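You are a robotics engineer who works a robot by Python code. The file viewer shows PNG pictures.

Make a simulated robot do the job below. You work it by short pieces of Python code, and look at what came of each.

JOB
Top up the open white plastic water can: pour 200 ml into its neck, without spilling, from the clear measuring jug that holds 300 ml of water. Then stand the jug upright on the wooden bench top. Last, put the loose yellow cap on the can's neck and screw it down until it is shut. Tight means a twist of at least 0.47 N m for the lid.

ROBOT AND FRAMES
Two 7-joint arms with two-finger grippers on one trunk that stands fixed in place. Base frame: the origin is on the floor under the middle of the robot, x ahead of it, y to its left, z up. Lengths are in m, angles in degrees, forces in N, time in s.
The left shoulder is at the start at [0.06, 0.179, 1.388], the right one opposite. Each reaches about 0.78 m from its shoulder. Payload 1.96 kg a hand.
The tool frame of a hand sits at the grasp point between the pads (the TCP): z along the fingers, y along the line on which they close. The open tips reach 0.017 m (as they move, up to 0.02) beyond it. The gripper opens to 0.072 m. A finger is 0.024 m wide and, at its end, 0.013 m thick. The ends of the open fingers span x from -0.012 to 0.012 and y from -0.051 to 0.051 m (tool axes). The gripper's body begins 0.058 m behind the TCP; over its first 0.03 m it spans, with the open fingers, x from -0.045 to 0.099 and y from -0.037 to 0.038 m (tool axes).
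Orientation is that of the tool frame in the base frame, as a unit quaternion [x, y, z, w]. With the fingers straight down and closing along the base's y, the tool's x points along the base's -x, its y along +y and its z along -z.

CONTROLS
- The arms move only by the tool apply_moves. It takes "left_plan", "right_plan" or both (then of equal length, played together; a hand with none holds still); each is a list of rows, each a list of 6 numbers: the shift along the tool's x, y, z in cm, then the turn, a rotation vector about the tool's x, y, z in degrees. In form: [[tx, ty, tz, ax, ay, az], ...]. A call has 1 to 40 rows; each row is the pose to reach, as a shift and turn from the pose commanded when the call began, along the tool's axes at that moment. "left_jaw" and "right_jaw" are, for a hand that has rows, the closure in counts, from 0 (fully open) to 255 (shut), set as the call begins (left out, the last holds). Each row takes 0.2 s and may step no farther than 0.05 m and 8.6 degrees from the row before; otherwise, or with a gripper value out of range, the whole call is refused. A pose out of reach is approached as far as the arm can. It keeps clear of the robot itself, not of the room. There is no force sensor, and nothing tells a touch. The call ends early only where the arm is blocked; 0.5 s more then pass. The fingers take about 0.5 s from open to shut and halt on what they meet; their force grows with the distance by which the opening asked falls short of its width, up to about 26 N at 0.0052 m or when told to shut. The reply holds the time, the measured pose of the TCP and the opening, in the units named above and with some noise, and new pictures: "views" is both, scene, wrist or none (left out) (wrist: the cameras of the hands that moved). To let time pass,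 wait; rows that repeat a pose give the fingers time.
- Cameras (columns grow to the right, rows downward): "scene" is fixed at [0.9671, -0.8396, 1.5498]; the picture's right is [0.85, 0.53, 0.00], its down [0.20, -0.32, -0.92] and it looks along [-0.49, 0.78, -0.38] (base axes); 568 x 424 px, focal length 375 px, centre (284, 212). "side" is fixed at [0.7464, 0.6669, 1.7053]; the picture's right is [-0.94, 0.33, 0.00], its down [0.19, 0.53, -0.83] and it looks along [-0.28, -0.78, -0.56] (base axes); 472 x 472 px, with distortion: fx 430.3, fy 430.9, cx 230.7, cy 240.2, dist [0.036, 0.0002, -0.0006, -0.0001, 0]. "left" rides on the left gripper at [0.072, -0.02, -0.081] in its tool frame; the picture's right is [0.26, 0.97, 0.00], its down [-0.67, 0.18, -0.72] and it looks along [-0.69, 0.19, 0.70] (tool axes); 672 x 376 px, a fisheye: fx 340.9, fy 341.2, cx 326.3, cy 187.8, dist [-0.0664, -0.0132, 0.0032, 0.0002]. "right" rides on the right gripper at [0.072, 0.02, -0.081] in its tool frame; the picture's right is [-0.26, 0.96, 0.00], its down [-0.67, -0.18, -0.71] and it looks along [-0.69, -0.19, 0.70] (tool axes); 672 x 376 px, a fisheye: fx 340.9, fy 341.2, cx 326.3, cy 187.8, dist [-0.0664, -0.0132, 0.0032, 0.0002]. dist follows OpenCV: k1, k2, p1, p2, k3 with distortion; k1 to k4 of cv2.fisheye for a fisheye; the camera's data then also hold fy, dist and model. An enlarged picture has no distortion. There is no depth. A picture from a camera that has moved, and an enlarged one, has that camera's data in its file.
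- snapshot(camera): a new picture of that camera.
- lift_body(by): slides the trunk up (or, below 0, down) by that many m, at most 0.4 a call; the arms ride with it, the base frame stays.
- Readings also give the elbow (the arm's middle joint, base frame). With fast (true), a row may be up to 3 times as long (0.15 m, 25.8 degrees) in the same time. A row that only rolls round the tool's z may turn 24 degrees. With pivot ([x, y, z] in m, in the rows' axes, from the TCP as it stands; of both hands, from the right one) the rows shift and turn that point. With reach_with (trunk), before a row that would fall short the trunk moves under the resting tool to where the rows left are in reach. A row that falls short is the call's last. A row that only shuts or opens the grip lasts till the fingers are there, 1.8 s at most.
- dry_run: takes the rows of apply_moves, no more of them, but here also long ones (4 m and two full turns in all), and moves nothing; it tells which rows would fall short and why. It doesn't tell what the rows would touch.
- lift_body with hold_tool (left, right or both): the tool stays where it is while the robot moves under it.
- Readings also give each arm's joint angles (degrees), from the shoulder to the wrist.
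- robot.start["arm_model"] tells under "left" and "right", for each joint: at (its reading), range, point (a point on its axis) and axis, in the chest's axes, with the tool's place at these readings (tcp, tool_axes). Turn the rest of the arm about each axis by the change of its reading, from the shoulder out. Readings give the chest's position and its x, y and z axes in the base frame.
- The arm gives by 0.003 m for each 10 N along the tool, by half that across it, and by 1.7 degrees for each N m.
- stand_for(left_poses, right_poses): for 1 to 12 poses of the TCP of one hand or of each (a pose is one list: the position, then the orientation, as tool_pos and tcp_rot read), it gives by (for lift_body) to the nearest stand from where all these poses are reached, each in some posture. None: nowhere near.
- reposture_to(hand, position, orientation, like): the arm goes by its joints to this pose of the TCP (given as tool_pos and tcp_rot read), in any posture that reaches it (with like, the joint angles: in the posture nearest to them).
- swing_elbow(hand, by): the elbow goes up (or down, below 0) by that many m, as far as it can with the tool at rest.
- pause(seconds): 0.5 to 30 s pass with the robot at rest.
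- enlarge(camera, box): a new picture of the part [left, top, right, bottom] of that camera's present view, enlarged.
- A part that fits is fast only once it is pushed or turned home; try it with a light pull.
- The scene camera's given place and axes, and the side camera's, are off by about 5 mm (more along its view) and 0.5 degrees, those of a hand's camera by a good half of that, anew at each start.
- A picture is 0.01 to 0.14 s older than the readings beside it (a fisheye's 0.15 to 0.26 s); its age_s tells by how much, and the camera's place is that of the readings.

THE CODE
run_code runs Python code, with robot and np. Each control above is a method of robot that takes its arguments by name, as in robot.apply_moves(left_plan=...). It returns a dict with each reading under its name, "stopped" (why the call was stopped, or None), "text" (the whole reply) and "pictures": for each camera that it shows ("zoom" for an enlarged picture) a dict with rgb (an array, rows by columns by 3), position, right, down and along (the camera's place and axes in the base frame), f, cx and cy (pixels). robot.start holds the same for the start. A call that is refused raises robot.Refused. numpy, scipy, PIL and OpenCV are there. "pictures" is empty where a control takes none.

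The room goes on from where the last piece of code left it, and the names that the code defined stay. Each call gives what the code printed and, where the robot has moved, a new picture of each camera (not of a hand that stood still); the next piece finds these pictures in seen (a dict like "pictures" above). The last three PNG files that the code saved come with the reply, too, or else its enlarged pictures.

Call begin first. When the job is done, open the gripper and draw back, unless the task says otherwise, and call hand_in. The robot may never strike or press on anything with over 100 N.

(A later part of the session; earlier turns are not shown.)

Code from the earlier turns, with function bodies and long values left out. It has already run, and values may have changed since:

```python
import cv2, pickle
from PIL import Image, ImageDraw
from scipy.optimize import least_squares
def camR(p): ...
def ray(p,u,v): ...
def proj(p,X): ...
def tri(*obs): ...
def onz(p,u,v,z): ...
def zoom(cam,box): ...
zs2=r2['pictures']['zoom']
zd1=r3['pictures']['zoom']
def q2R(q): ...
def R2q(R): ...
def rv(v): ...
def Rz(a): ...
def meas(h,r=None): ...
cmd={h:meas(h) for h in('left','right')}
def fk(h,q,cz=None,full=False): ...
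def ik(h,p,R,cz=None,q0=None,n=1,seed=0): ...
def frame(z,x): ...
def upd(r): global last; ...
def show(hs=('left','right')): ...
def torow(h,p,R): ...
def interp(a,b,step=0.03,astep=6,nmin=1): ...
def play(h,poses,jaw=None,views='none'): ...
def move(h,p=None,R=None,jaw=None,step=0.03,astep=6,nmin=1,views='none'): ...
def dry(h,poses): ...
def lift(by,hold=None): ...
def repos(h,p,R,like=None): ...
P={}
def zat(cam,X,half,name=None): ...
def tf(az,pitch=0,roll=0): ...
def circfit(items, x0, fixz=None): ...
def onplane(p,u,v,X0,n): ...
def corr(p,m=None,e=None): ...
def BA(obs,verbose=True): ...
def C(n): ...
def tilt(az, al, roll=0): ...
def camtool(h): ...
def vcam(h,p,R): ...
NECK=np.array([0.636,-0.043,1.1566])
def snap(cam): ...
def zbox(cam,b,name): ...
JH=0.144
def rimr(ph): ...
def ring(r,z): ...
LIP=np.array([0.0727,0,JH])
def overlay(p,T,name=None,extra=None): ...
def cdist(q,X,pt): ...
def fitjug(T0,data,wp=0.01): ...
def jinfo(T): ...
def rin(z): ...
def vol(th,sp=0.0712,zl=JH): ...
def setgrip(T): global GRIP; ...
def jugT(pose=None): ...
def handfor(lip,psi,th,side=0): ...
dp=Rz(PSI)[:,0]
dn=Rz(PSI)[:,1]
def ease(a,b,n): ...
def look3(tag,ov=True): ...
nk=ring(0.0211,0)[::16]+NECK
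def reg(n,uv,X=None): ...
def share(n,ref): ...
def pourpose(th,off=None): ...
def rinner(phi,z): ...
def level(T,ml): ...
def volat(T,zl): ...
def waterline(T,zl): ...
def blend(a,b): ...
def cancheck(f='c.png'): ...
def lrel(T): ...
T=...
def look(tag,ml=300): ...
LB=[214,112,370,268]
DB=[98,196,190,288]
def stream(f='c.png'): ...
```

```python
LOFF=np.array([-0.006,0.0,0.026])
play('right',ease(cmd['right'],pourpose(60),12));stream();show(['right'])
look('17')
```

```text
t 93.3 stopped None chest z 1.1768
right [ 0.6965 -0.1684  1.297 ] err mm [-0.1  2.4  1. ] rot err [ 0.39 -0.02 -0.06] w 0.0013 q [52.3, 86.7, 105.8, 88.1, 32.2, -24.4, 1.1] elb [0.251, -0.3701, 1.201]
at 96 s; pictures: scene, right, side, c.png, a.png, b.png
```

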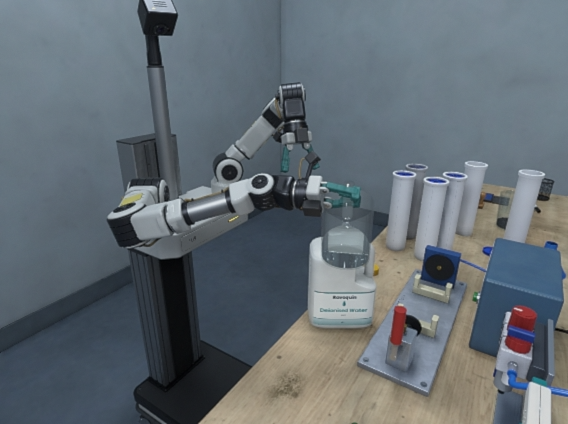

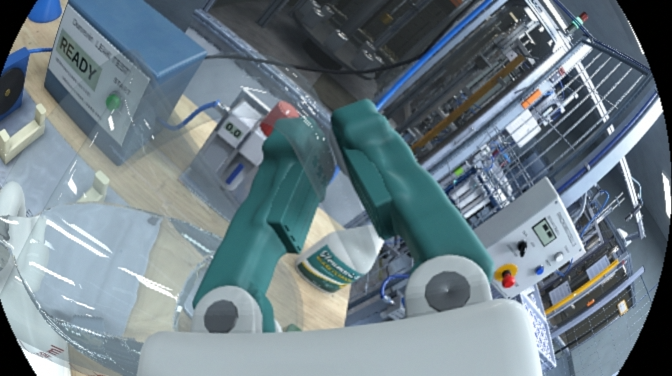

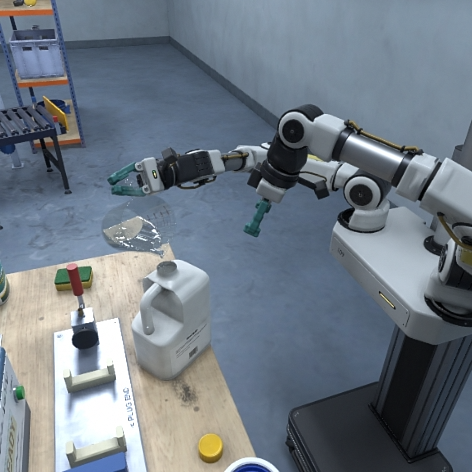

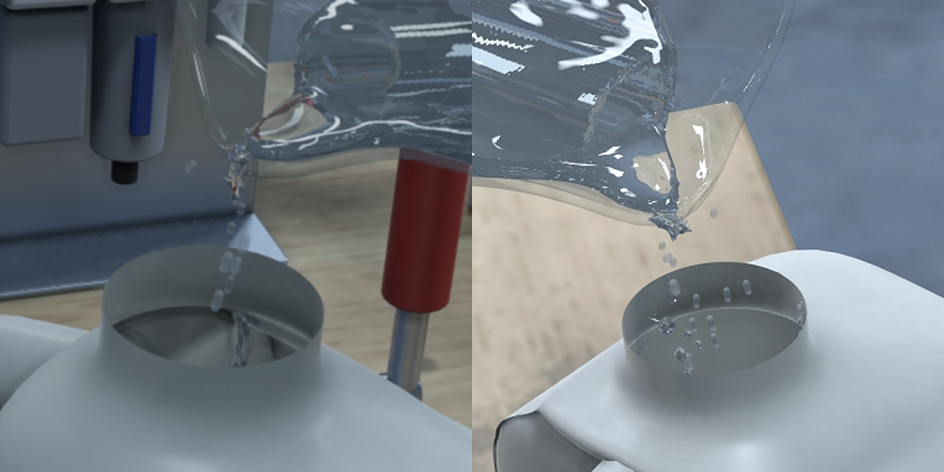

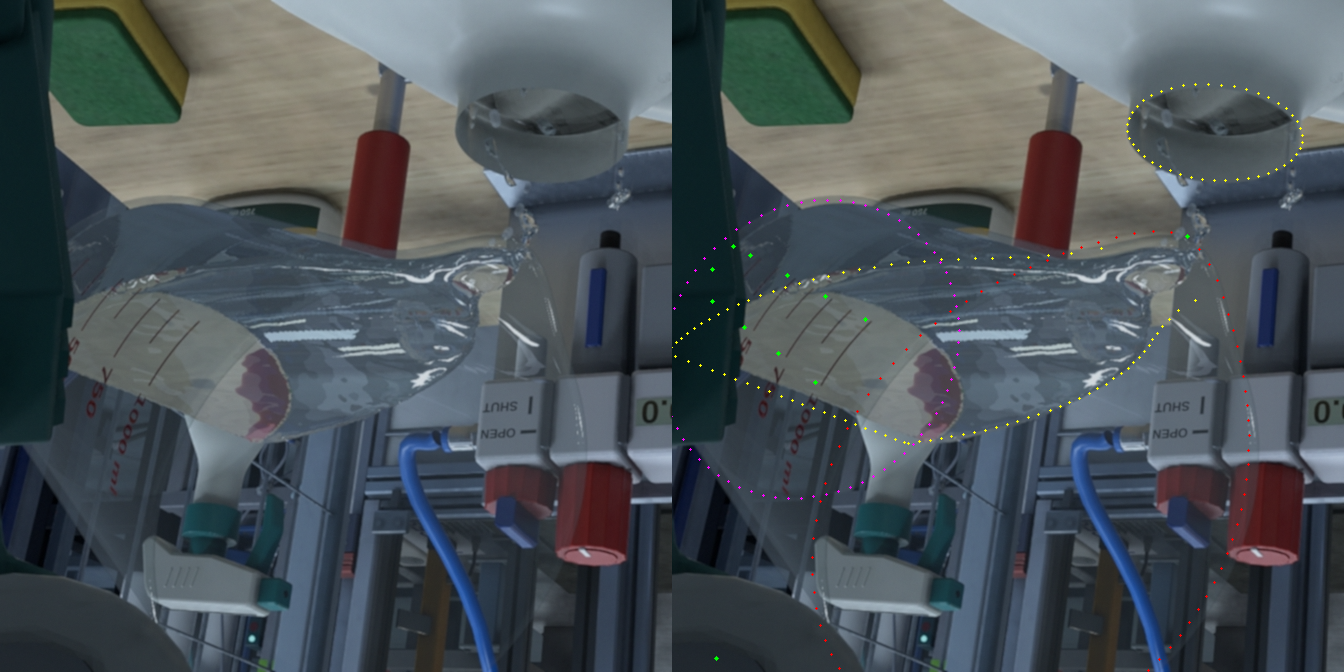

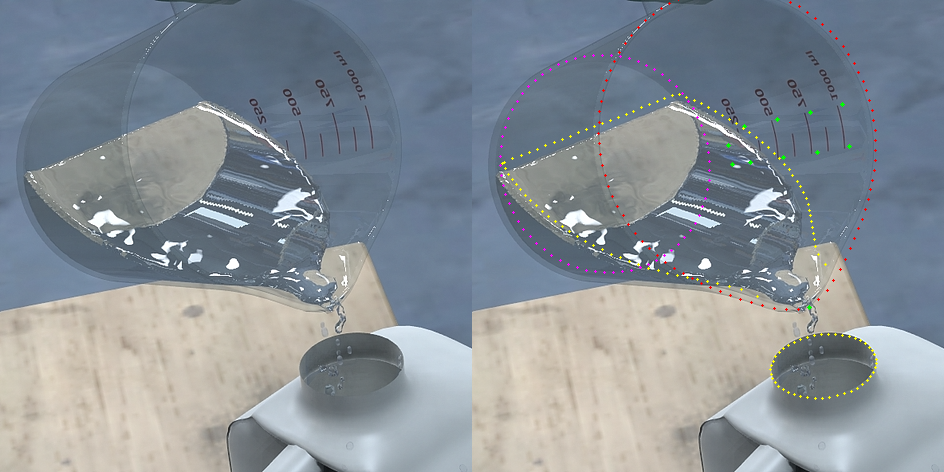

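```python
upd(robot.pause(seconds=2));stream();show(['right'])
look('18',260)
```

```text
t 101.9 stopped None chest z 1.1768
right [ 0.6964 -0.1686  1.297 ] err mm [-0.2  2.2  1. ] rot err [ 0.39 -0.02 -0.06] w 0.0013 q [52.3, 86.7, 105.8, 88.1, 32.2, -24.4, 1.1] elb [0.251, -0.3701, 1.201]
at 104 s; pictures: scene, side, c.png, a.png, b.png
```

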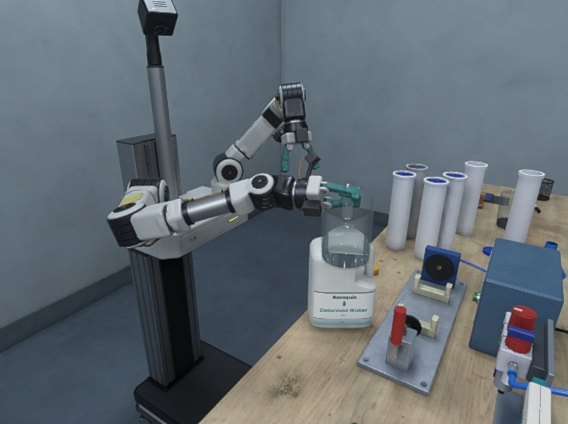

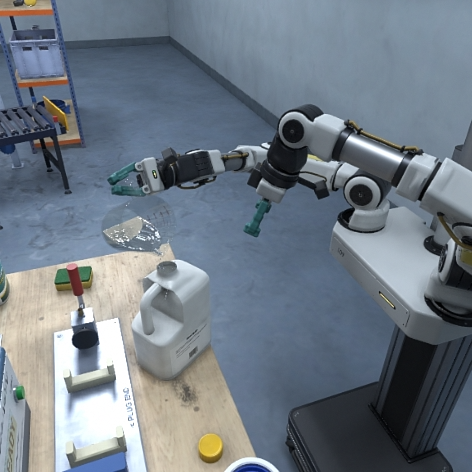

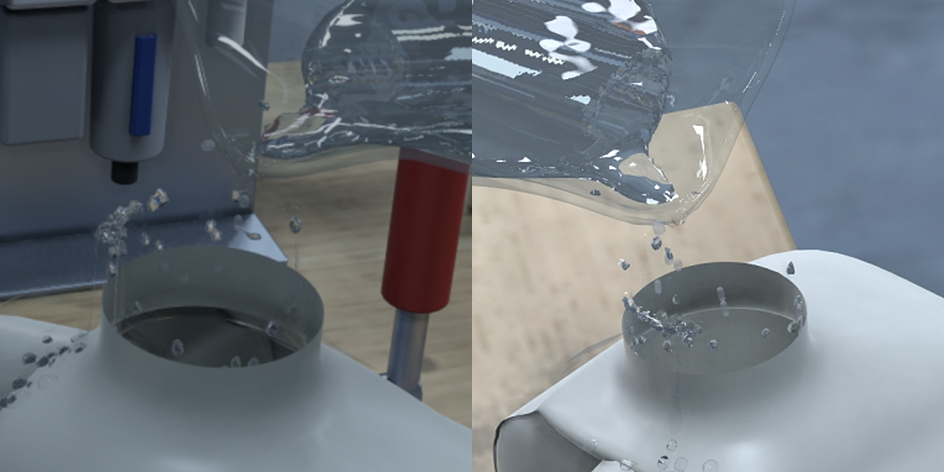

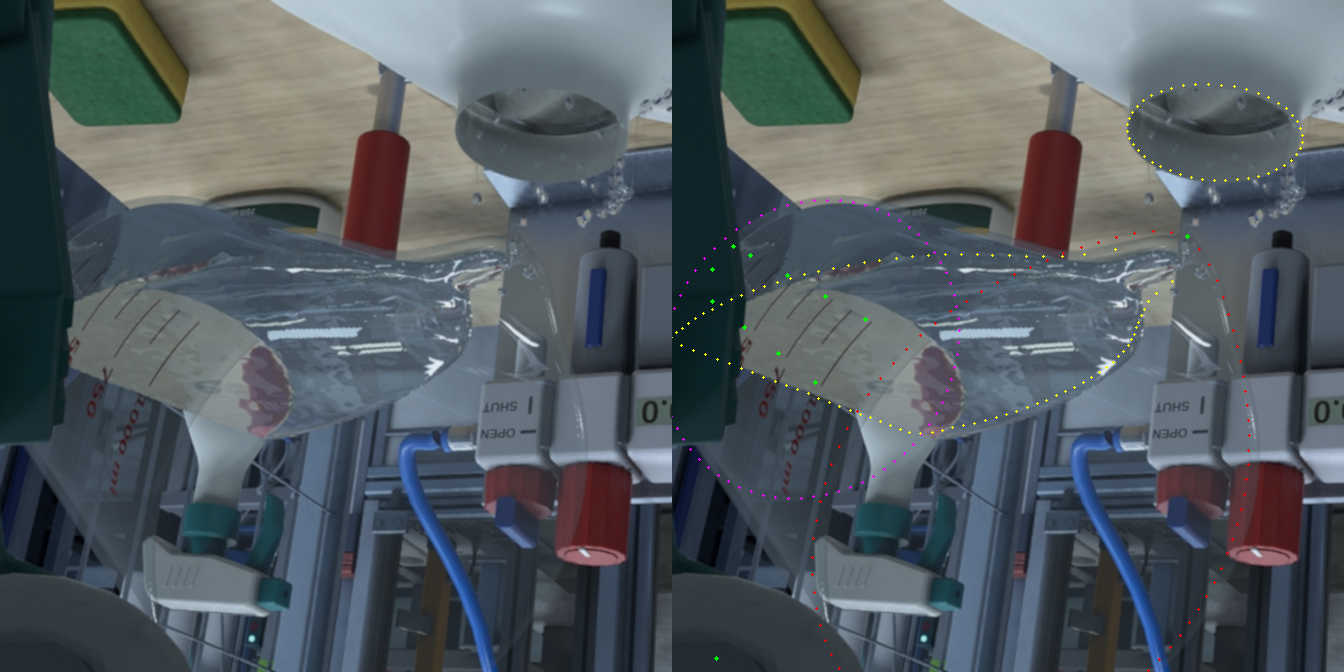

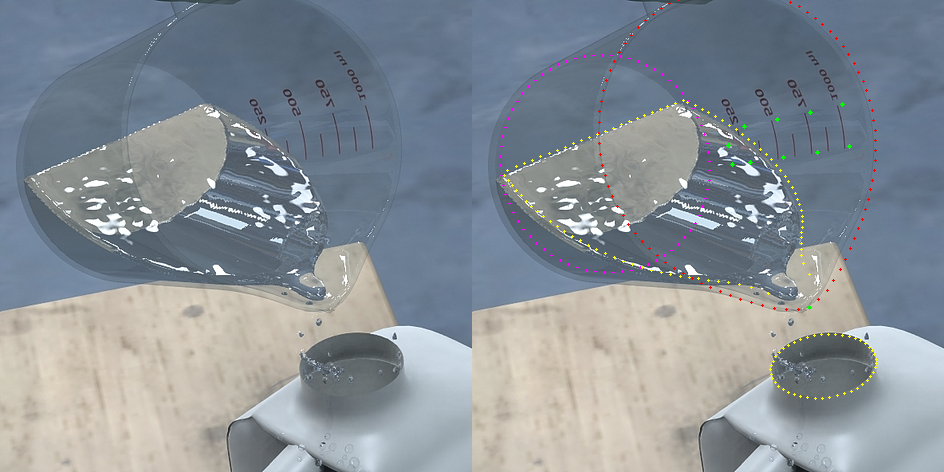

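```python
LOFF=np.array([-0.005,0.0,0.028])
play('right',ease(cmd['right'],pourpose(56),5));upd(robot.pause(seconds=2));stream();show(['right'])
for a,b in (((618,190),(322,368)),((618,190),(305,358)),((584,217),(335,372)),((515,240),(335,308))):
    X,e=tri((C('L18'),*a),(C('D18'),*b));print((X-NECK)*1000,e)
z=zoom('side',[120,250,220,390]);Image.fromarray(z['rgb']).save('a.png')
z=zoom('left',[260,20,420,180]);Image.fromarray(z['rgb'][::-1,::-1]).save('b.png')
```

```text
t 108.7 stopped None chest z 1.1768
right [ 0.6991 -0.1783  1.2882] err mm [ 0.  -1.4 -0.1] rot err [ 0.11  0.19 -0.05] w 0.0013 q [52.7, 88.0, 105.8, 87.8, 33.4, -24.0, 2.4] elb [0.2505, -0.3741, 1.193]
[13.3726 14.7553 11.1419] [0.0015, 0.0015]
[17.9392 11.5454 11.3063] [0.0048, 0.0048]
[10.1573 11.2829 13.4872] [0.0053, 0.0053]
[ 3.2475 -5.6677 26.022 ] [0.0005, 0.0005]
at 109 s; pictures: scene, right, side, c.png, a.png, b.png
```

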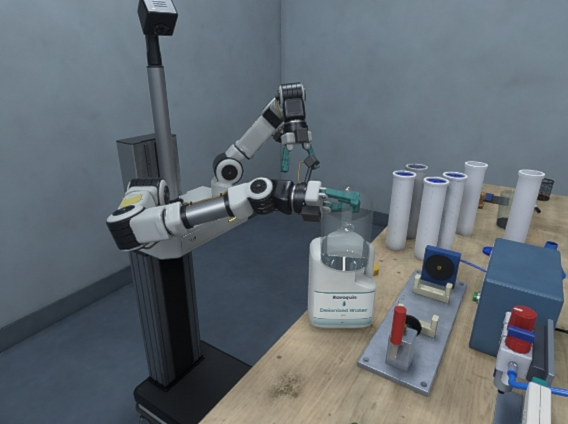

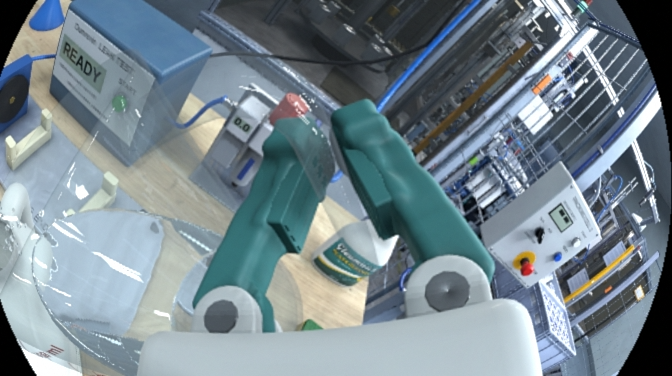

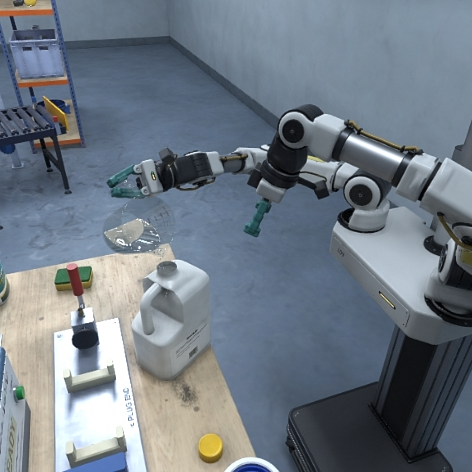

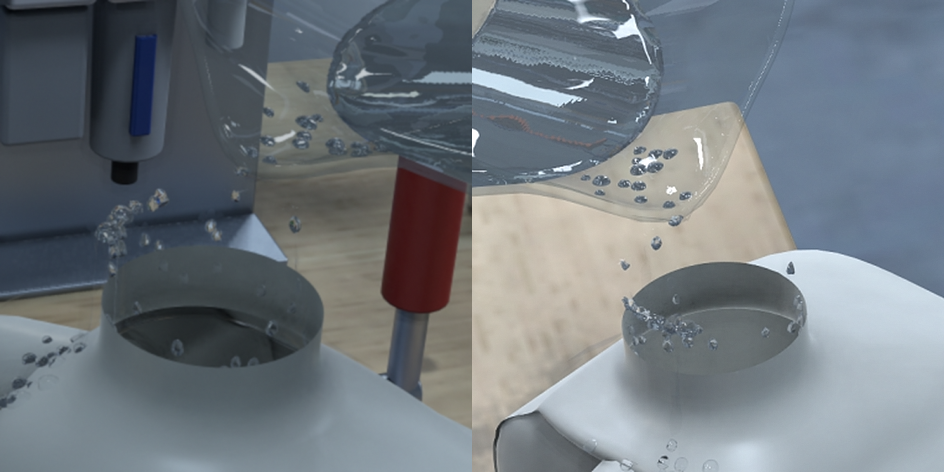

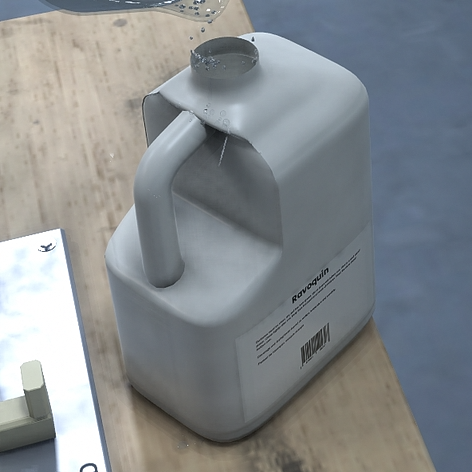

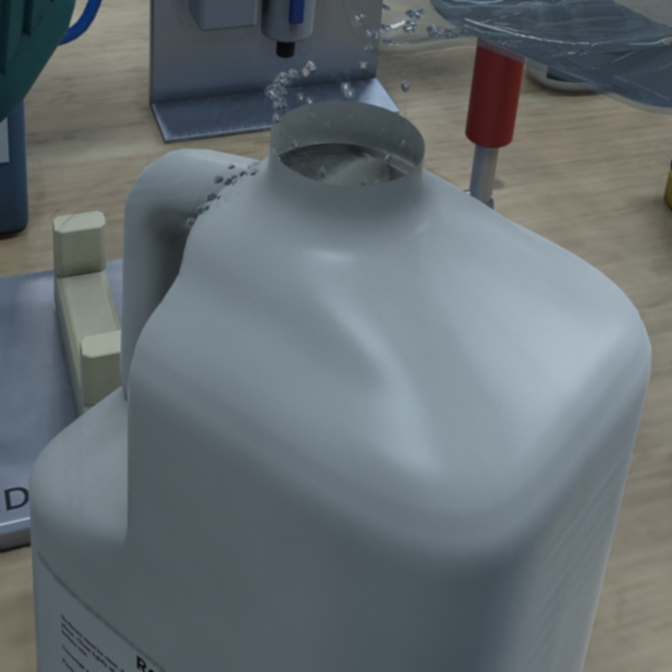

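```python
z=zoom('left',[308,122,372,186]);z['cam']='left';P['L19']=z;share('L19','L14')
z=zoom('side',[147,242,187,282]);z['cam']='side';P['D19']=z;share('D19','D14')
def ringov(n,hs=(0,0.012),r=0.0211,scale=1):
    q=C(n);im=np.ascontiguousarray(P[n]['rgb']).copy()
    if scale!=1: im=cv2.resize(im,None,fx=scale,fy=scale,interpolation=cv2.INTER_CUBIC)
    for h,col in zip(hs,[(255,255,0),(255,0,0),(0,255,0),(0,255,255)]):
        for u,v in proj(q,ring(r,h)[::20]+NECK): cv2.circle(im,(int(round(u*scale)),int(round(v*scale))),1,col,-1)
    return im
Image.fromarray(ringov('L19',scale=1.5)).save('a.png');Image.fromarray(ringov('D19',scale=2)).save('b.png')
zat('scene',NECK,16,'S19');Image.fromarray(ringov('S19',scale=1.5)).save('c.png')
```

```text
at 109 s; pictures: a.png, b.png, c.png
```

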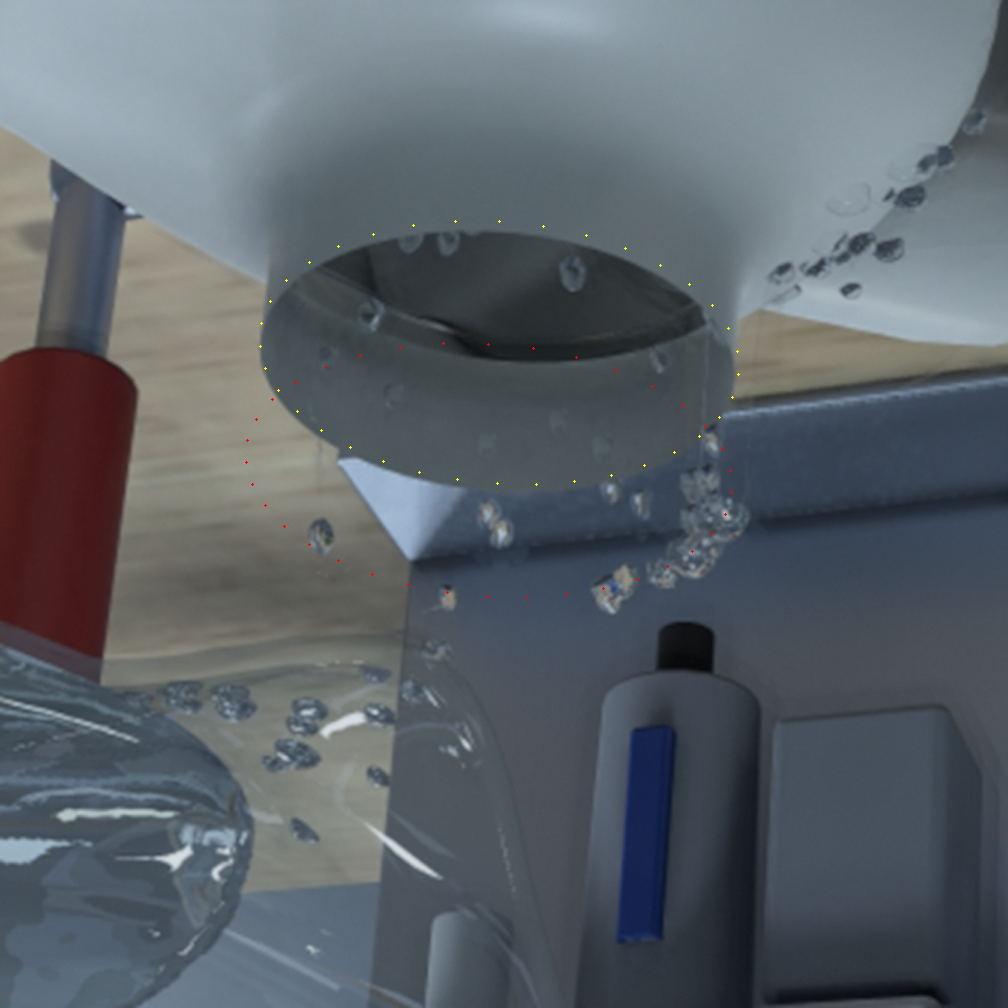

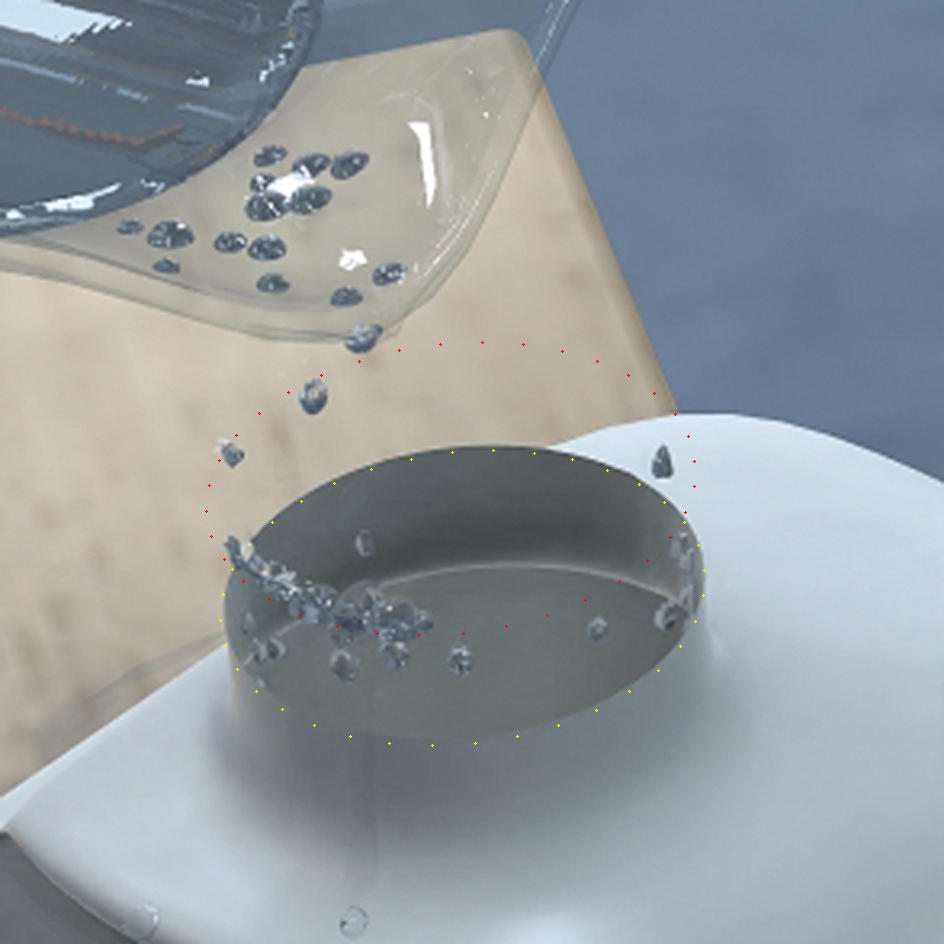

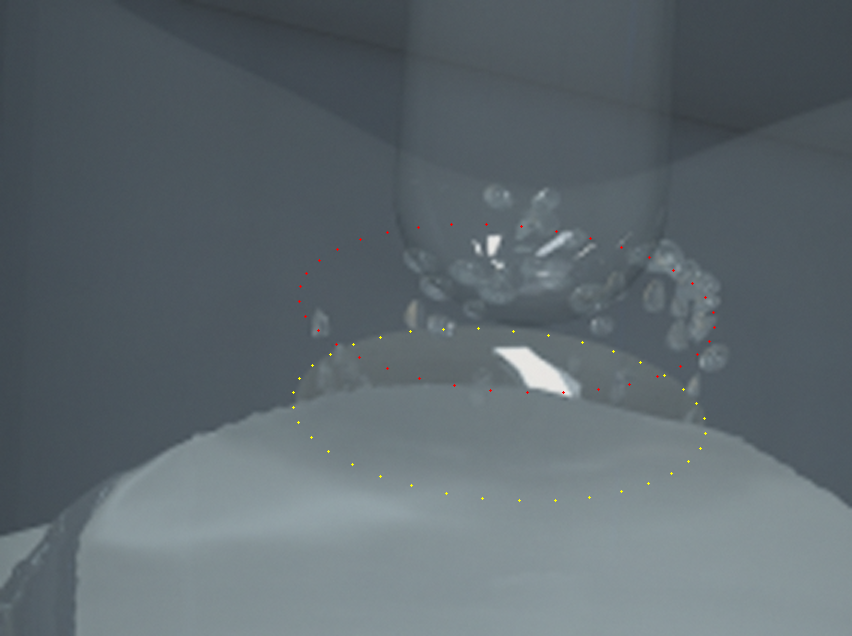

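```python
look('20',260)
def wl_fine(T,zl):
    t,R=T;zs=np.linspace(0.002,JH,569);a=np.radians(np.arange(-180,180,1.))
    out=[]
    for k in a:
        d=R[2,0]*np.cos(k)+R[2,1]*np.sin(k)
        # z_w = t2 + d*rin(z) + R22*z
        z=(zl-t[2]-d*(0.0472-0.002*0.0705))/(R[2,2]+d*0.0705)
        if 0.002<=z<=JH: out.append(R@[rin(z)*np.cos(k),rin(z)*np.sin(k),z]+t)
    out=np.array(out)
    y=np.linspace(-0.06,0.06,241);x=(zl-t[2]-R[2,1]*y-R[2,2]*0.002)/R[2,0]
    return out,np.c_[x,y,np.full_like(y,0.002)]@R.T+t
def fitlevel(T,data):
    def f(x):
        w,c=wl_fine(T,T[0][2]+x[0]/1000);out=[]
        for n,d in data.items():
            q=C(n)
            out+=[cdist(q,c,p) for p in d.get('chord',[])]+[cdist(q,w,p) for p in d.get('wall',[])]
        return out
    g=min(np.arange(-40,40,1.),key=lambda x:np.sum(np.square(f([x]))) if len(wl_fine(T,T[0][2]+x/1000)[0])>5 else 1e9)
    o=least_squares(f,[g+0.01],diff_step=1e-3);zl=T[0][2]+o.x[0]/1000
    print('res px',o.fun.round(1),'vol',volat(T,zl),'head over lip mm',(zl-(T[0]+T[1]@LIP)[2])*1000);return zl
T16=fitjug(jugT(pourpose(57.5)),{'L16':dict(m1000a=(188,318),m1000b=(136,380),m750a=(150,291),m750b=(103,347)),'D16':dict(m1000a=(369,146),m1000b=(363,105),m750a=(338,155),m750b=(332,114),m500a=(305,163),m500b=(299,124),rim=[(397,150),(118,140),(130,65),(355,265),(320,309)])})
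jinfo(T16);lrel(T16);fitlevel(T16,{'D16':dict(chord=[(25,177),(202,104),(110,141)])})
T18=fitjug(jugT(pourpose(60)),{'L18':dict(m1000a=(199,323),m1000b=(150,385),m750a=(160,299),m750b=(114,356)),'D18':dict(m1000a=(373,149),m1000b=(368,107),m750a=(340,154),m750b=(335,113),m500a=(306,159),m500b=(302,120),rim=[(402,150),(127,140),(140,65),(358,270),(325,311)])})
jinfo(T18);lrel(T18);fitlevel(T18,{'D18':dict(chord=[(25,180),(208,103),(110,143)])})
```

```text
res mm [ 0.2 -0.2  0.2 -0.5  0.1  0.2 -0.  -0.   0.2  0.7 -0.2  0.3  0.  -0.2
 -0.3  0.2  0.  -0.7  0.2 -0.3 -0.8  0.   0.3  1.6 -1.5]
origin [ 0.7006 -0.2007  1.1692] tilt 58.29 tilt az 112.1 side roll -1.14 y az -248.6 lip [ 0.6417 -0.0511  1.1831]
lip rel mm [-9.6 -2.3 26.5]
res px [-1.4  0.9  0.6] vol 248.498 head over lip mm -0.27873262391087117
res mm [ 0.7 -0.6 -0.1 -0.7  0.3  0.2 -0.1 -0.   0.3  0.1  0.  -0.1  0.2 -0.2
 -0.1  0.  -0.2 -0.5 -0.4 -0.2 -0.4  0.3  0.4  1.3 -1. ]
origin [ 0.7013 -0.1973  1.1771] tilt 60.91 tilt az 112.9 side roll -2.11 y az -248.3 lip [ 0.6415 -0.0476  1.1836]
lip rel mm [-6.3 -3.3 27. ]
res px [-1.4  0.7  0.7] vol 223.762 head over lip mm 2.271850363050776
at 109 s; pictures: a.png, b.png
```

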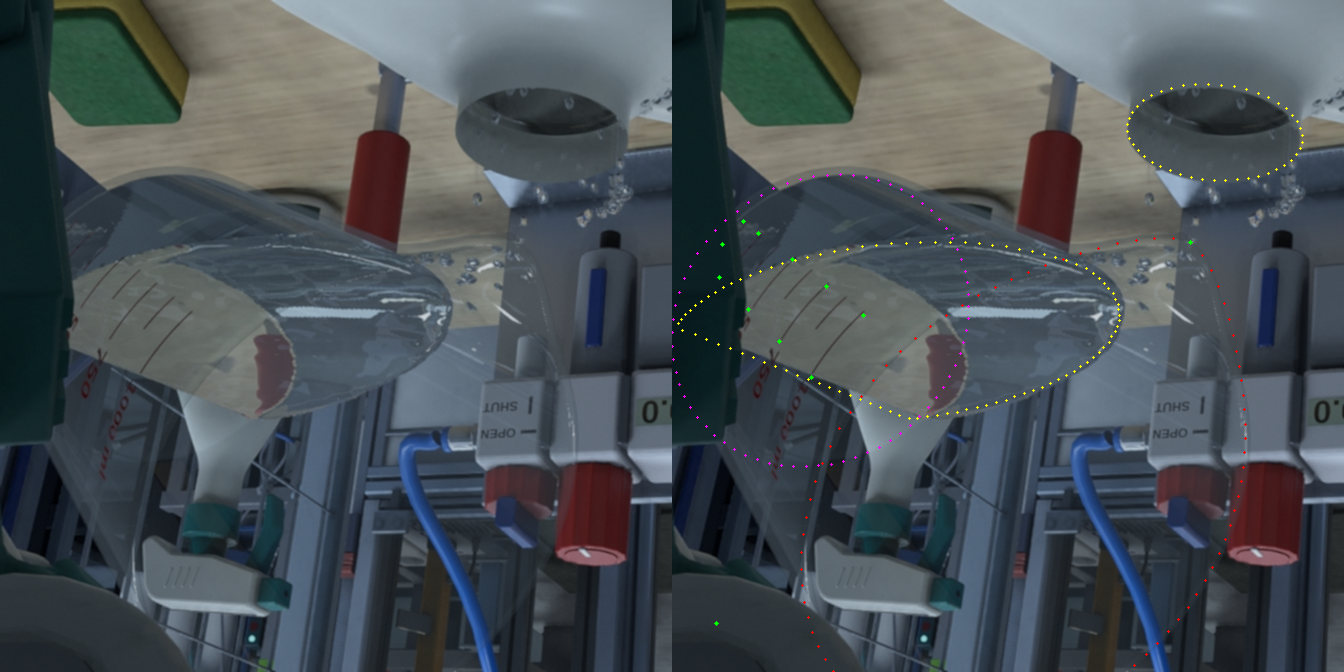

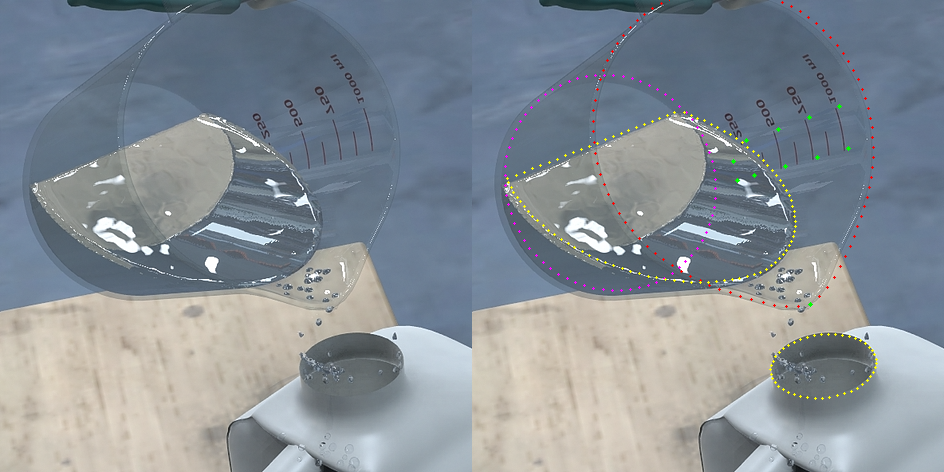

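```python
pc=pourpose(60,np.array([-0.006,0,0.026]))
GRIP=(pc[1].T@(T18[0]-pc[0]),pc[1].T@T18[1])
def lipoff(th): return np.array([-0.005,0.0,0.012+0.017*np.tan(np.radians(80.5-th))+0.004])
def pp(th): return pourpose(th,lipoff(th))
def streampic():
    a=zoom('left',[295,115,375,195])['rgb'];b=zoom('side',[140,232,192,284])['rgb']
    return np.hstack([cv2.resize(np.ascontiguousarray(a[::-1,::-1]),(472,472),interpolation=cv2.INTER_AREA),b])
play('right',ease(cmd['right'],pp(57.5),6));s0=streampic()
play('right',[pp(t) for t in np.linspace(58,63,14)]);s1=streampic()
play('right',[pp(t) for t in np.linspace(63.2,65,7)]);s2=streampic();show(['right'])
play('right',[pp(t) for t in np.linspace(64,58,6)]);upd(robot.pause(seconds=1));s3=streampic()
look('21',190)
Image.fromarray(np.vstack([s0,s1])).save('a.png');Image.fromarray(np.vstack([s2,s3])).save('c.png')
```

```text
t 116.8 stopped None chest z 1.1797
right [ 0.6948 -0.1608  1.2994] err mm [0.5 0.4 0.6] rot err [ 0.28  0.19 -0.05] w 0.0013 q [52.2, 83.8, 104.1, 88.5, 34.7, -25.1, -2.2] elb [0.2505, -0.3682, 1.2166]
at 121 s; pictures: scene, right, side, b.png, a.png, c.png
```

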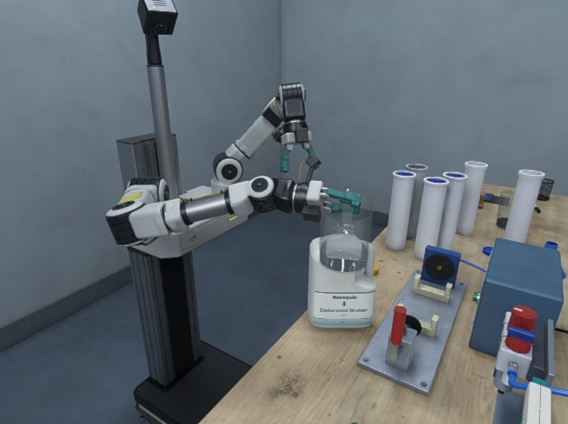

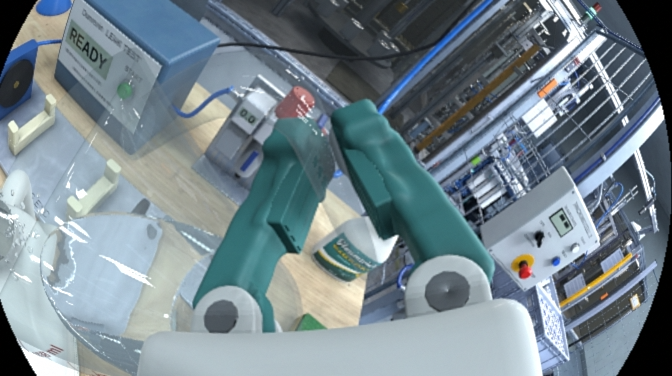

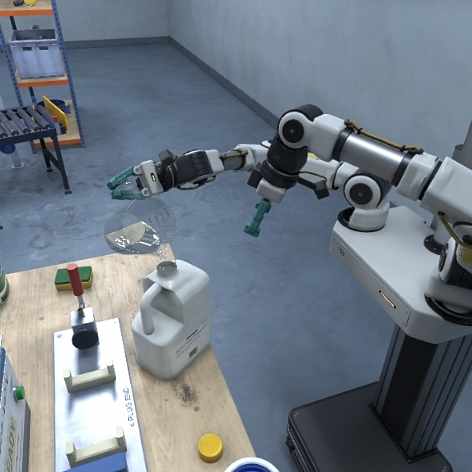

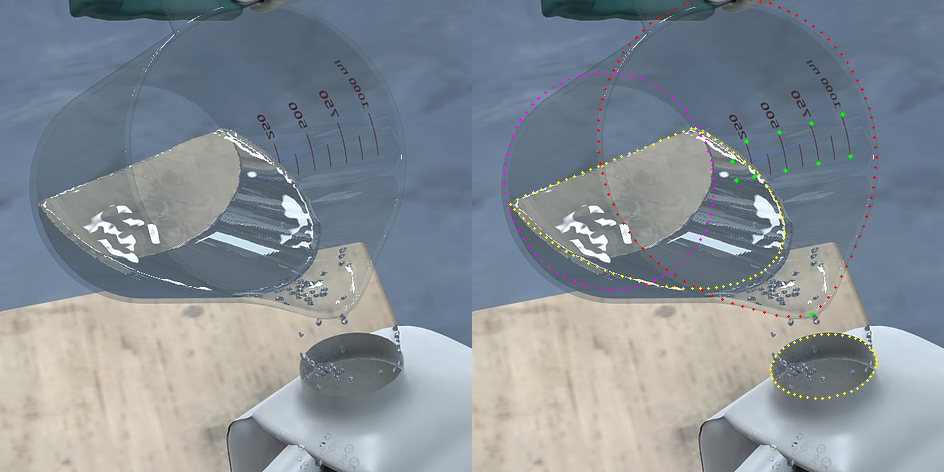

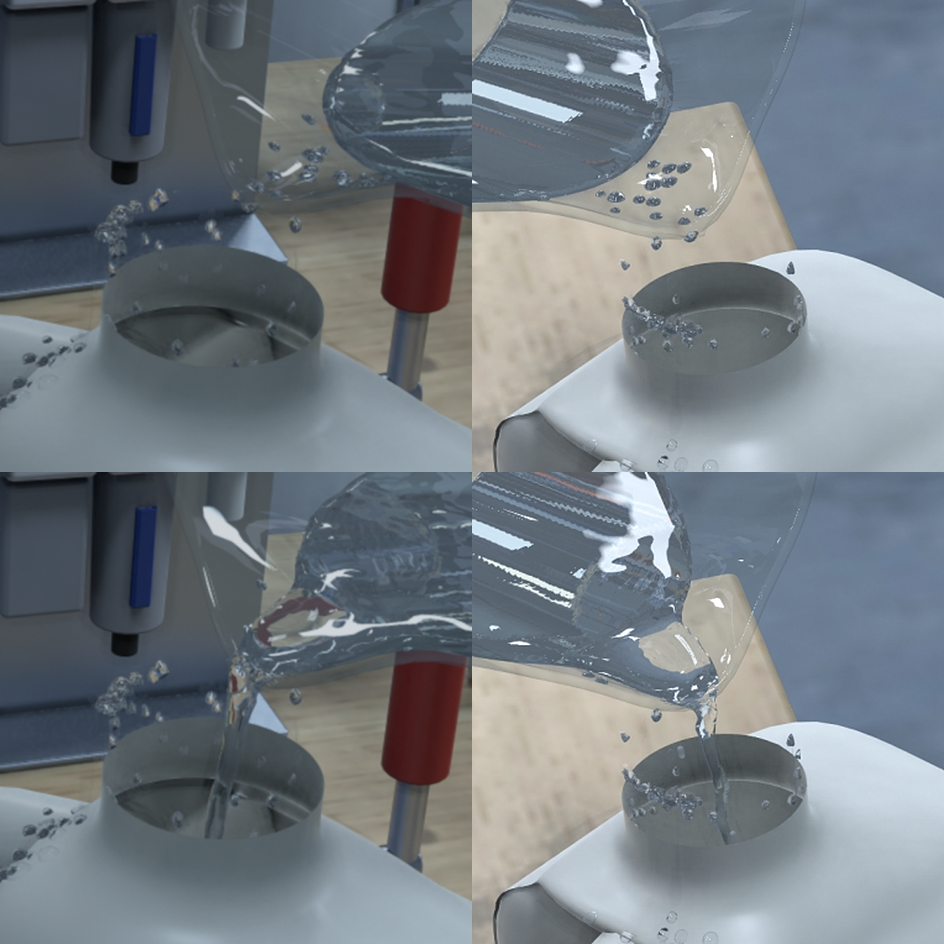

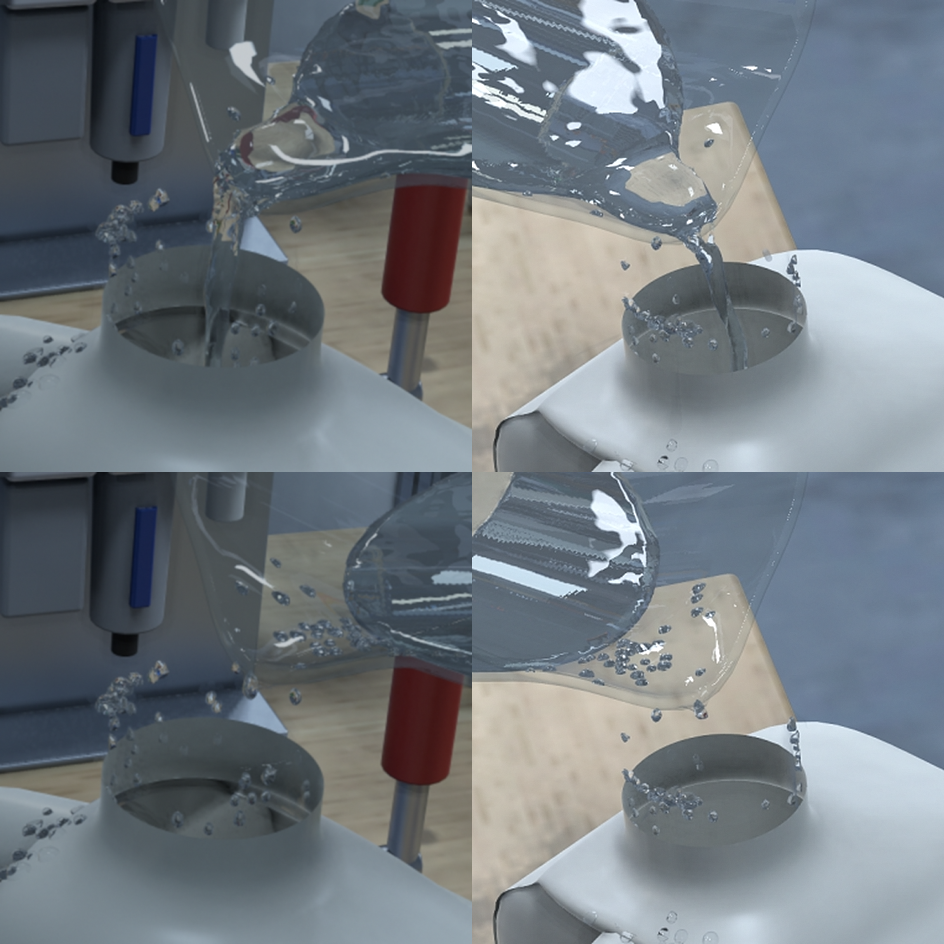

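```python
play('right',[pp(t) for t in np.linspace(59,63,6)]+[pp(t) for t in np.linspace(63.3,67.5,14)]);s1=streampic();show(['right'])
play('right',[pp(t) for t in np.linspace(66.5,60,6)]);upd(robot.pause(seconds=1));s3=streampic()
look('22',150)
Image.fromarray(np.vstack([s1,s3])).save('c.png')
```

```text
t 125.3 stopped None chest z 1.1797
right [ 0.6919 -0.1562  1.3038] err mm [-0.4 -0.   0.4] rot err [ 0.37 -0.03 -0.05] w 0.0013 q [52.4, 82.6, 103.7, 89.1, 33.5, -25.2, -2.1] elb [0.2456, -0.3689, 1.2213]
at 129 s; pictures: scene, right, side, a.png, b.png, c.png
```

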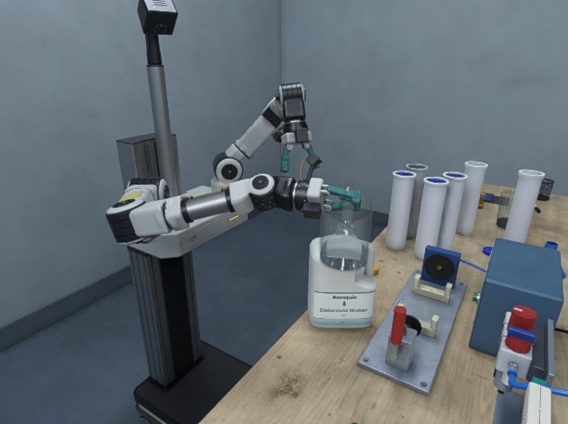

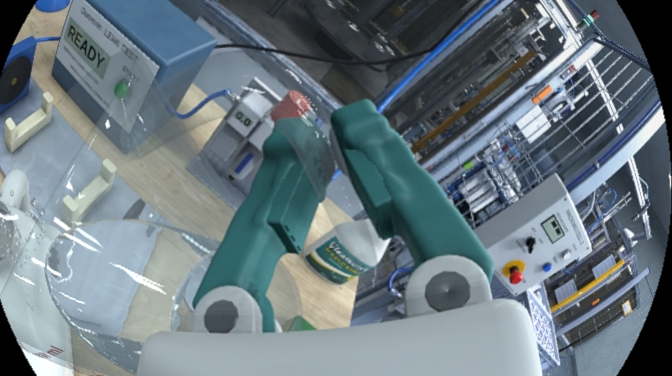

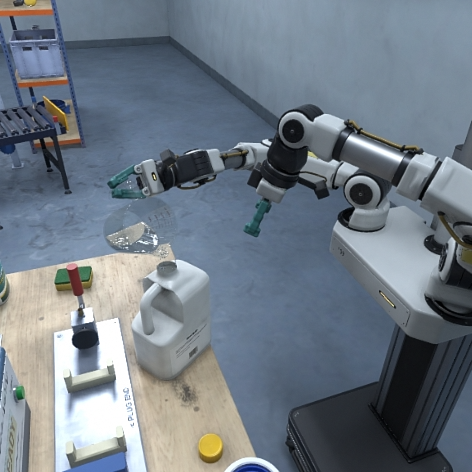

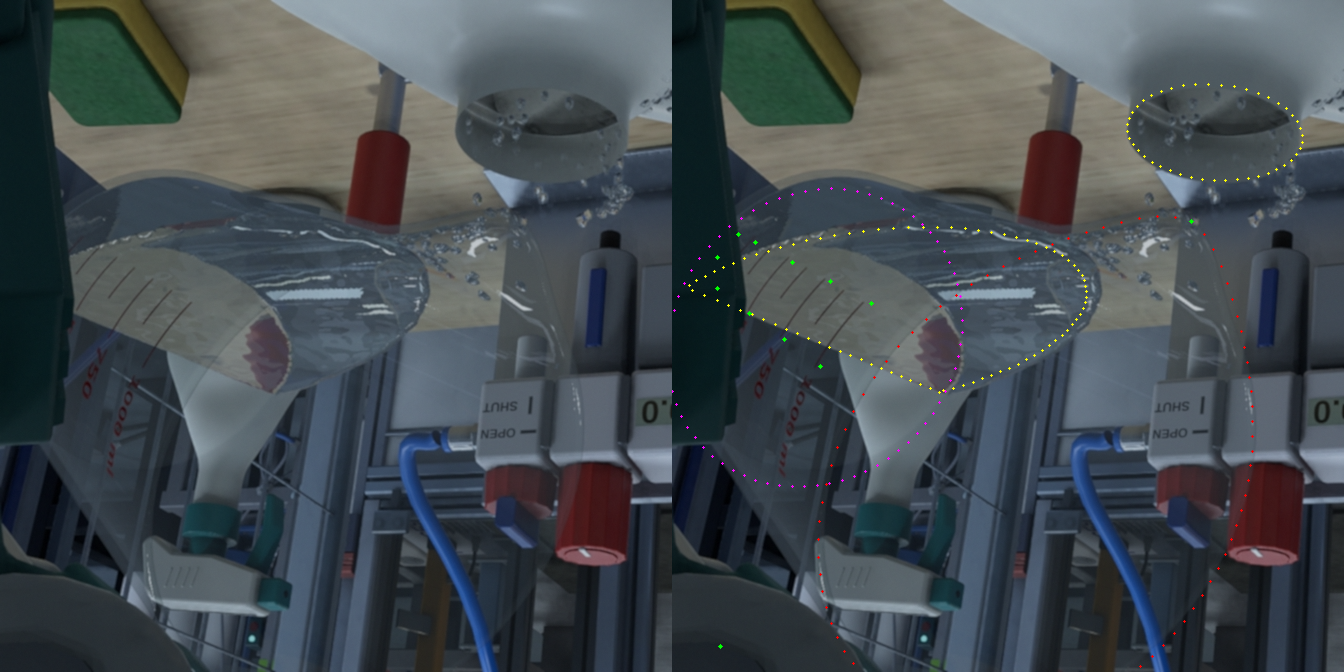

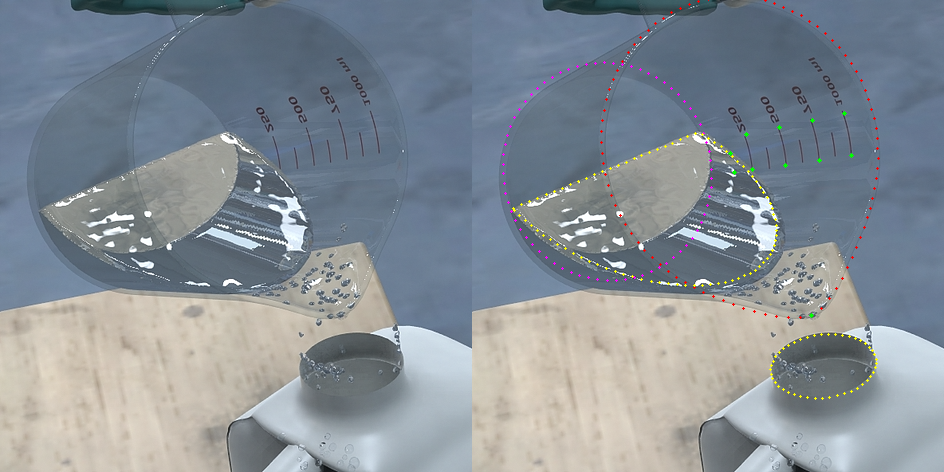

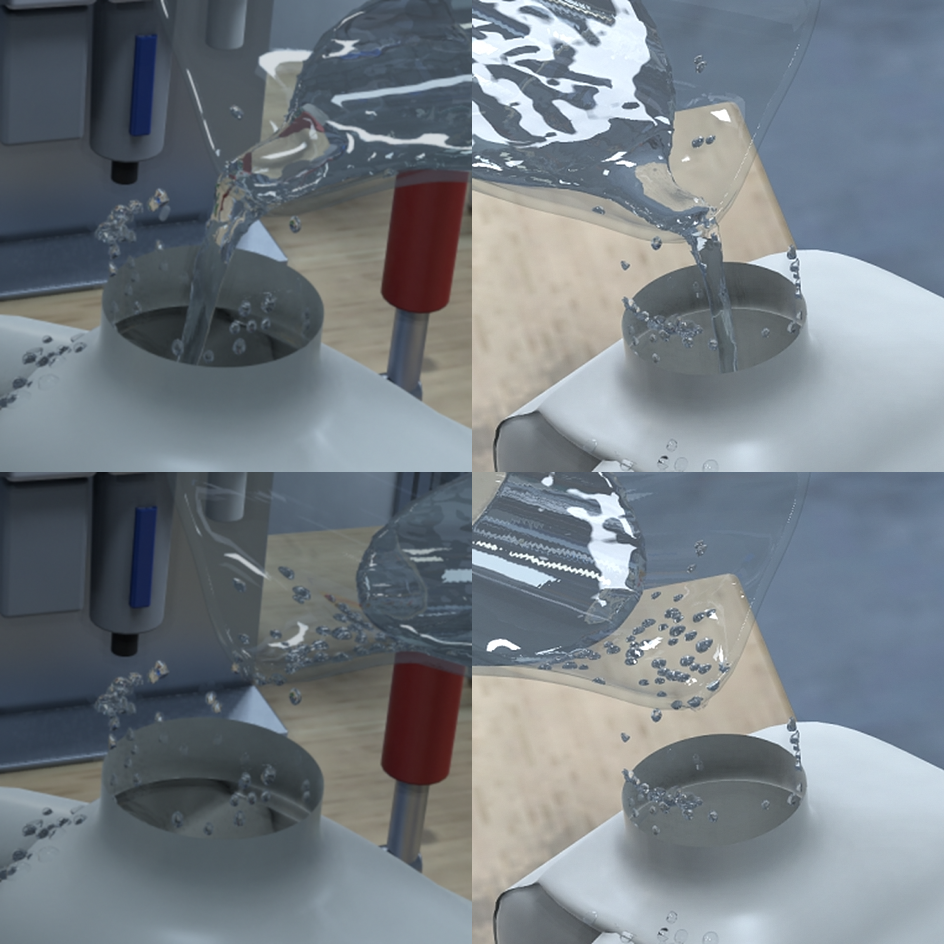

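```python
def toupright():
    a=pourpose(58,np.array([-0.02,0,0.065]))
    play('right',ease(cmd['right'],a,7))
    RJ=Rz(105);R=RJ@GRIP[1].T
    play('right',ease(cmd['right'],(np.array([0.70,-0.205,1.325]),R),22));upd(robot.pause(seconds=3));show(['right'])
    return a
APP=toupright()
Tc=jugT();jinfo(Tc)
def lookup(tag,ml):
    Tc=jugT()
    zat('left',Tc[0]+Tc[1]@[0,0,0.03],62,'L'+tag);share('L'+tag,'L14')
    zat('side',Tc[0]+Tc[1]@[0,0,0.07],50,'D'+tag);share('D'+tag,'D14')
    zat('scene',Tc[0]+Tc[1]@[0,0,0.06],60,'S'+tag);share('S'+tag,'S11')
    for k,f,s in (('L','a.png',1.5),('D','b.png',2),('S','c.png',1.5)):
        Image.fromarray(cv2.resize(np.ascontiguousarray(P[k+tag]['rgb']),None,fx=s,fy=s,interpolation=cv2.INTER_CUBIC)).save(f)
lookup('23',160)
```

```text
t 139.1 stopped None chest z 1.1745
right [ 0.7002 -0.204   1.3254] err mm [0.2 1.  0.4] rot err [-0.06 -0.08 -0.23] w 0.0013 q [48.3, 89.4, 119.1, 81.9, 50.9, -39.6, 34.5] elb [0.2613, -0.3593, 1.1956]
origin [ 0.667  -0.1198  1.2443] tilt 0.0 tilt az -178.6 side roll 0.0 y az -255.0 lip [ 0.6482 -0.0496  1.3883]
at 139 s; pictures: scene, right, side, a.png, b.png, c.png
```

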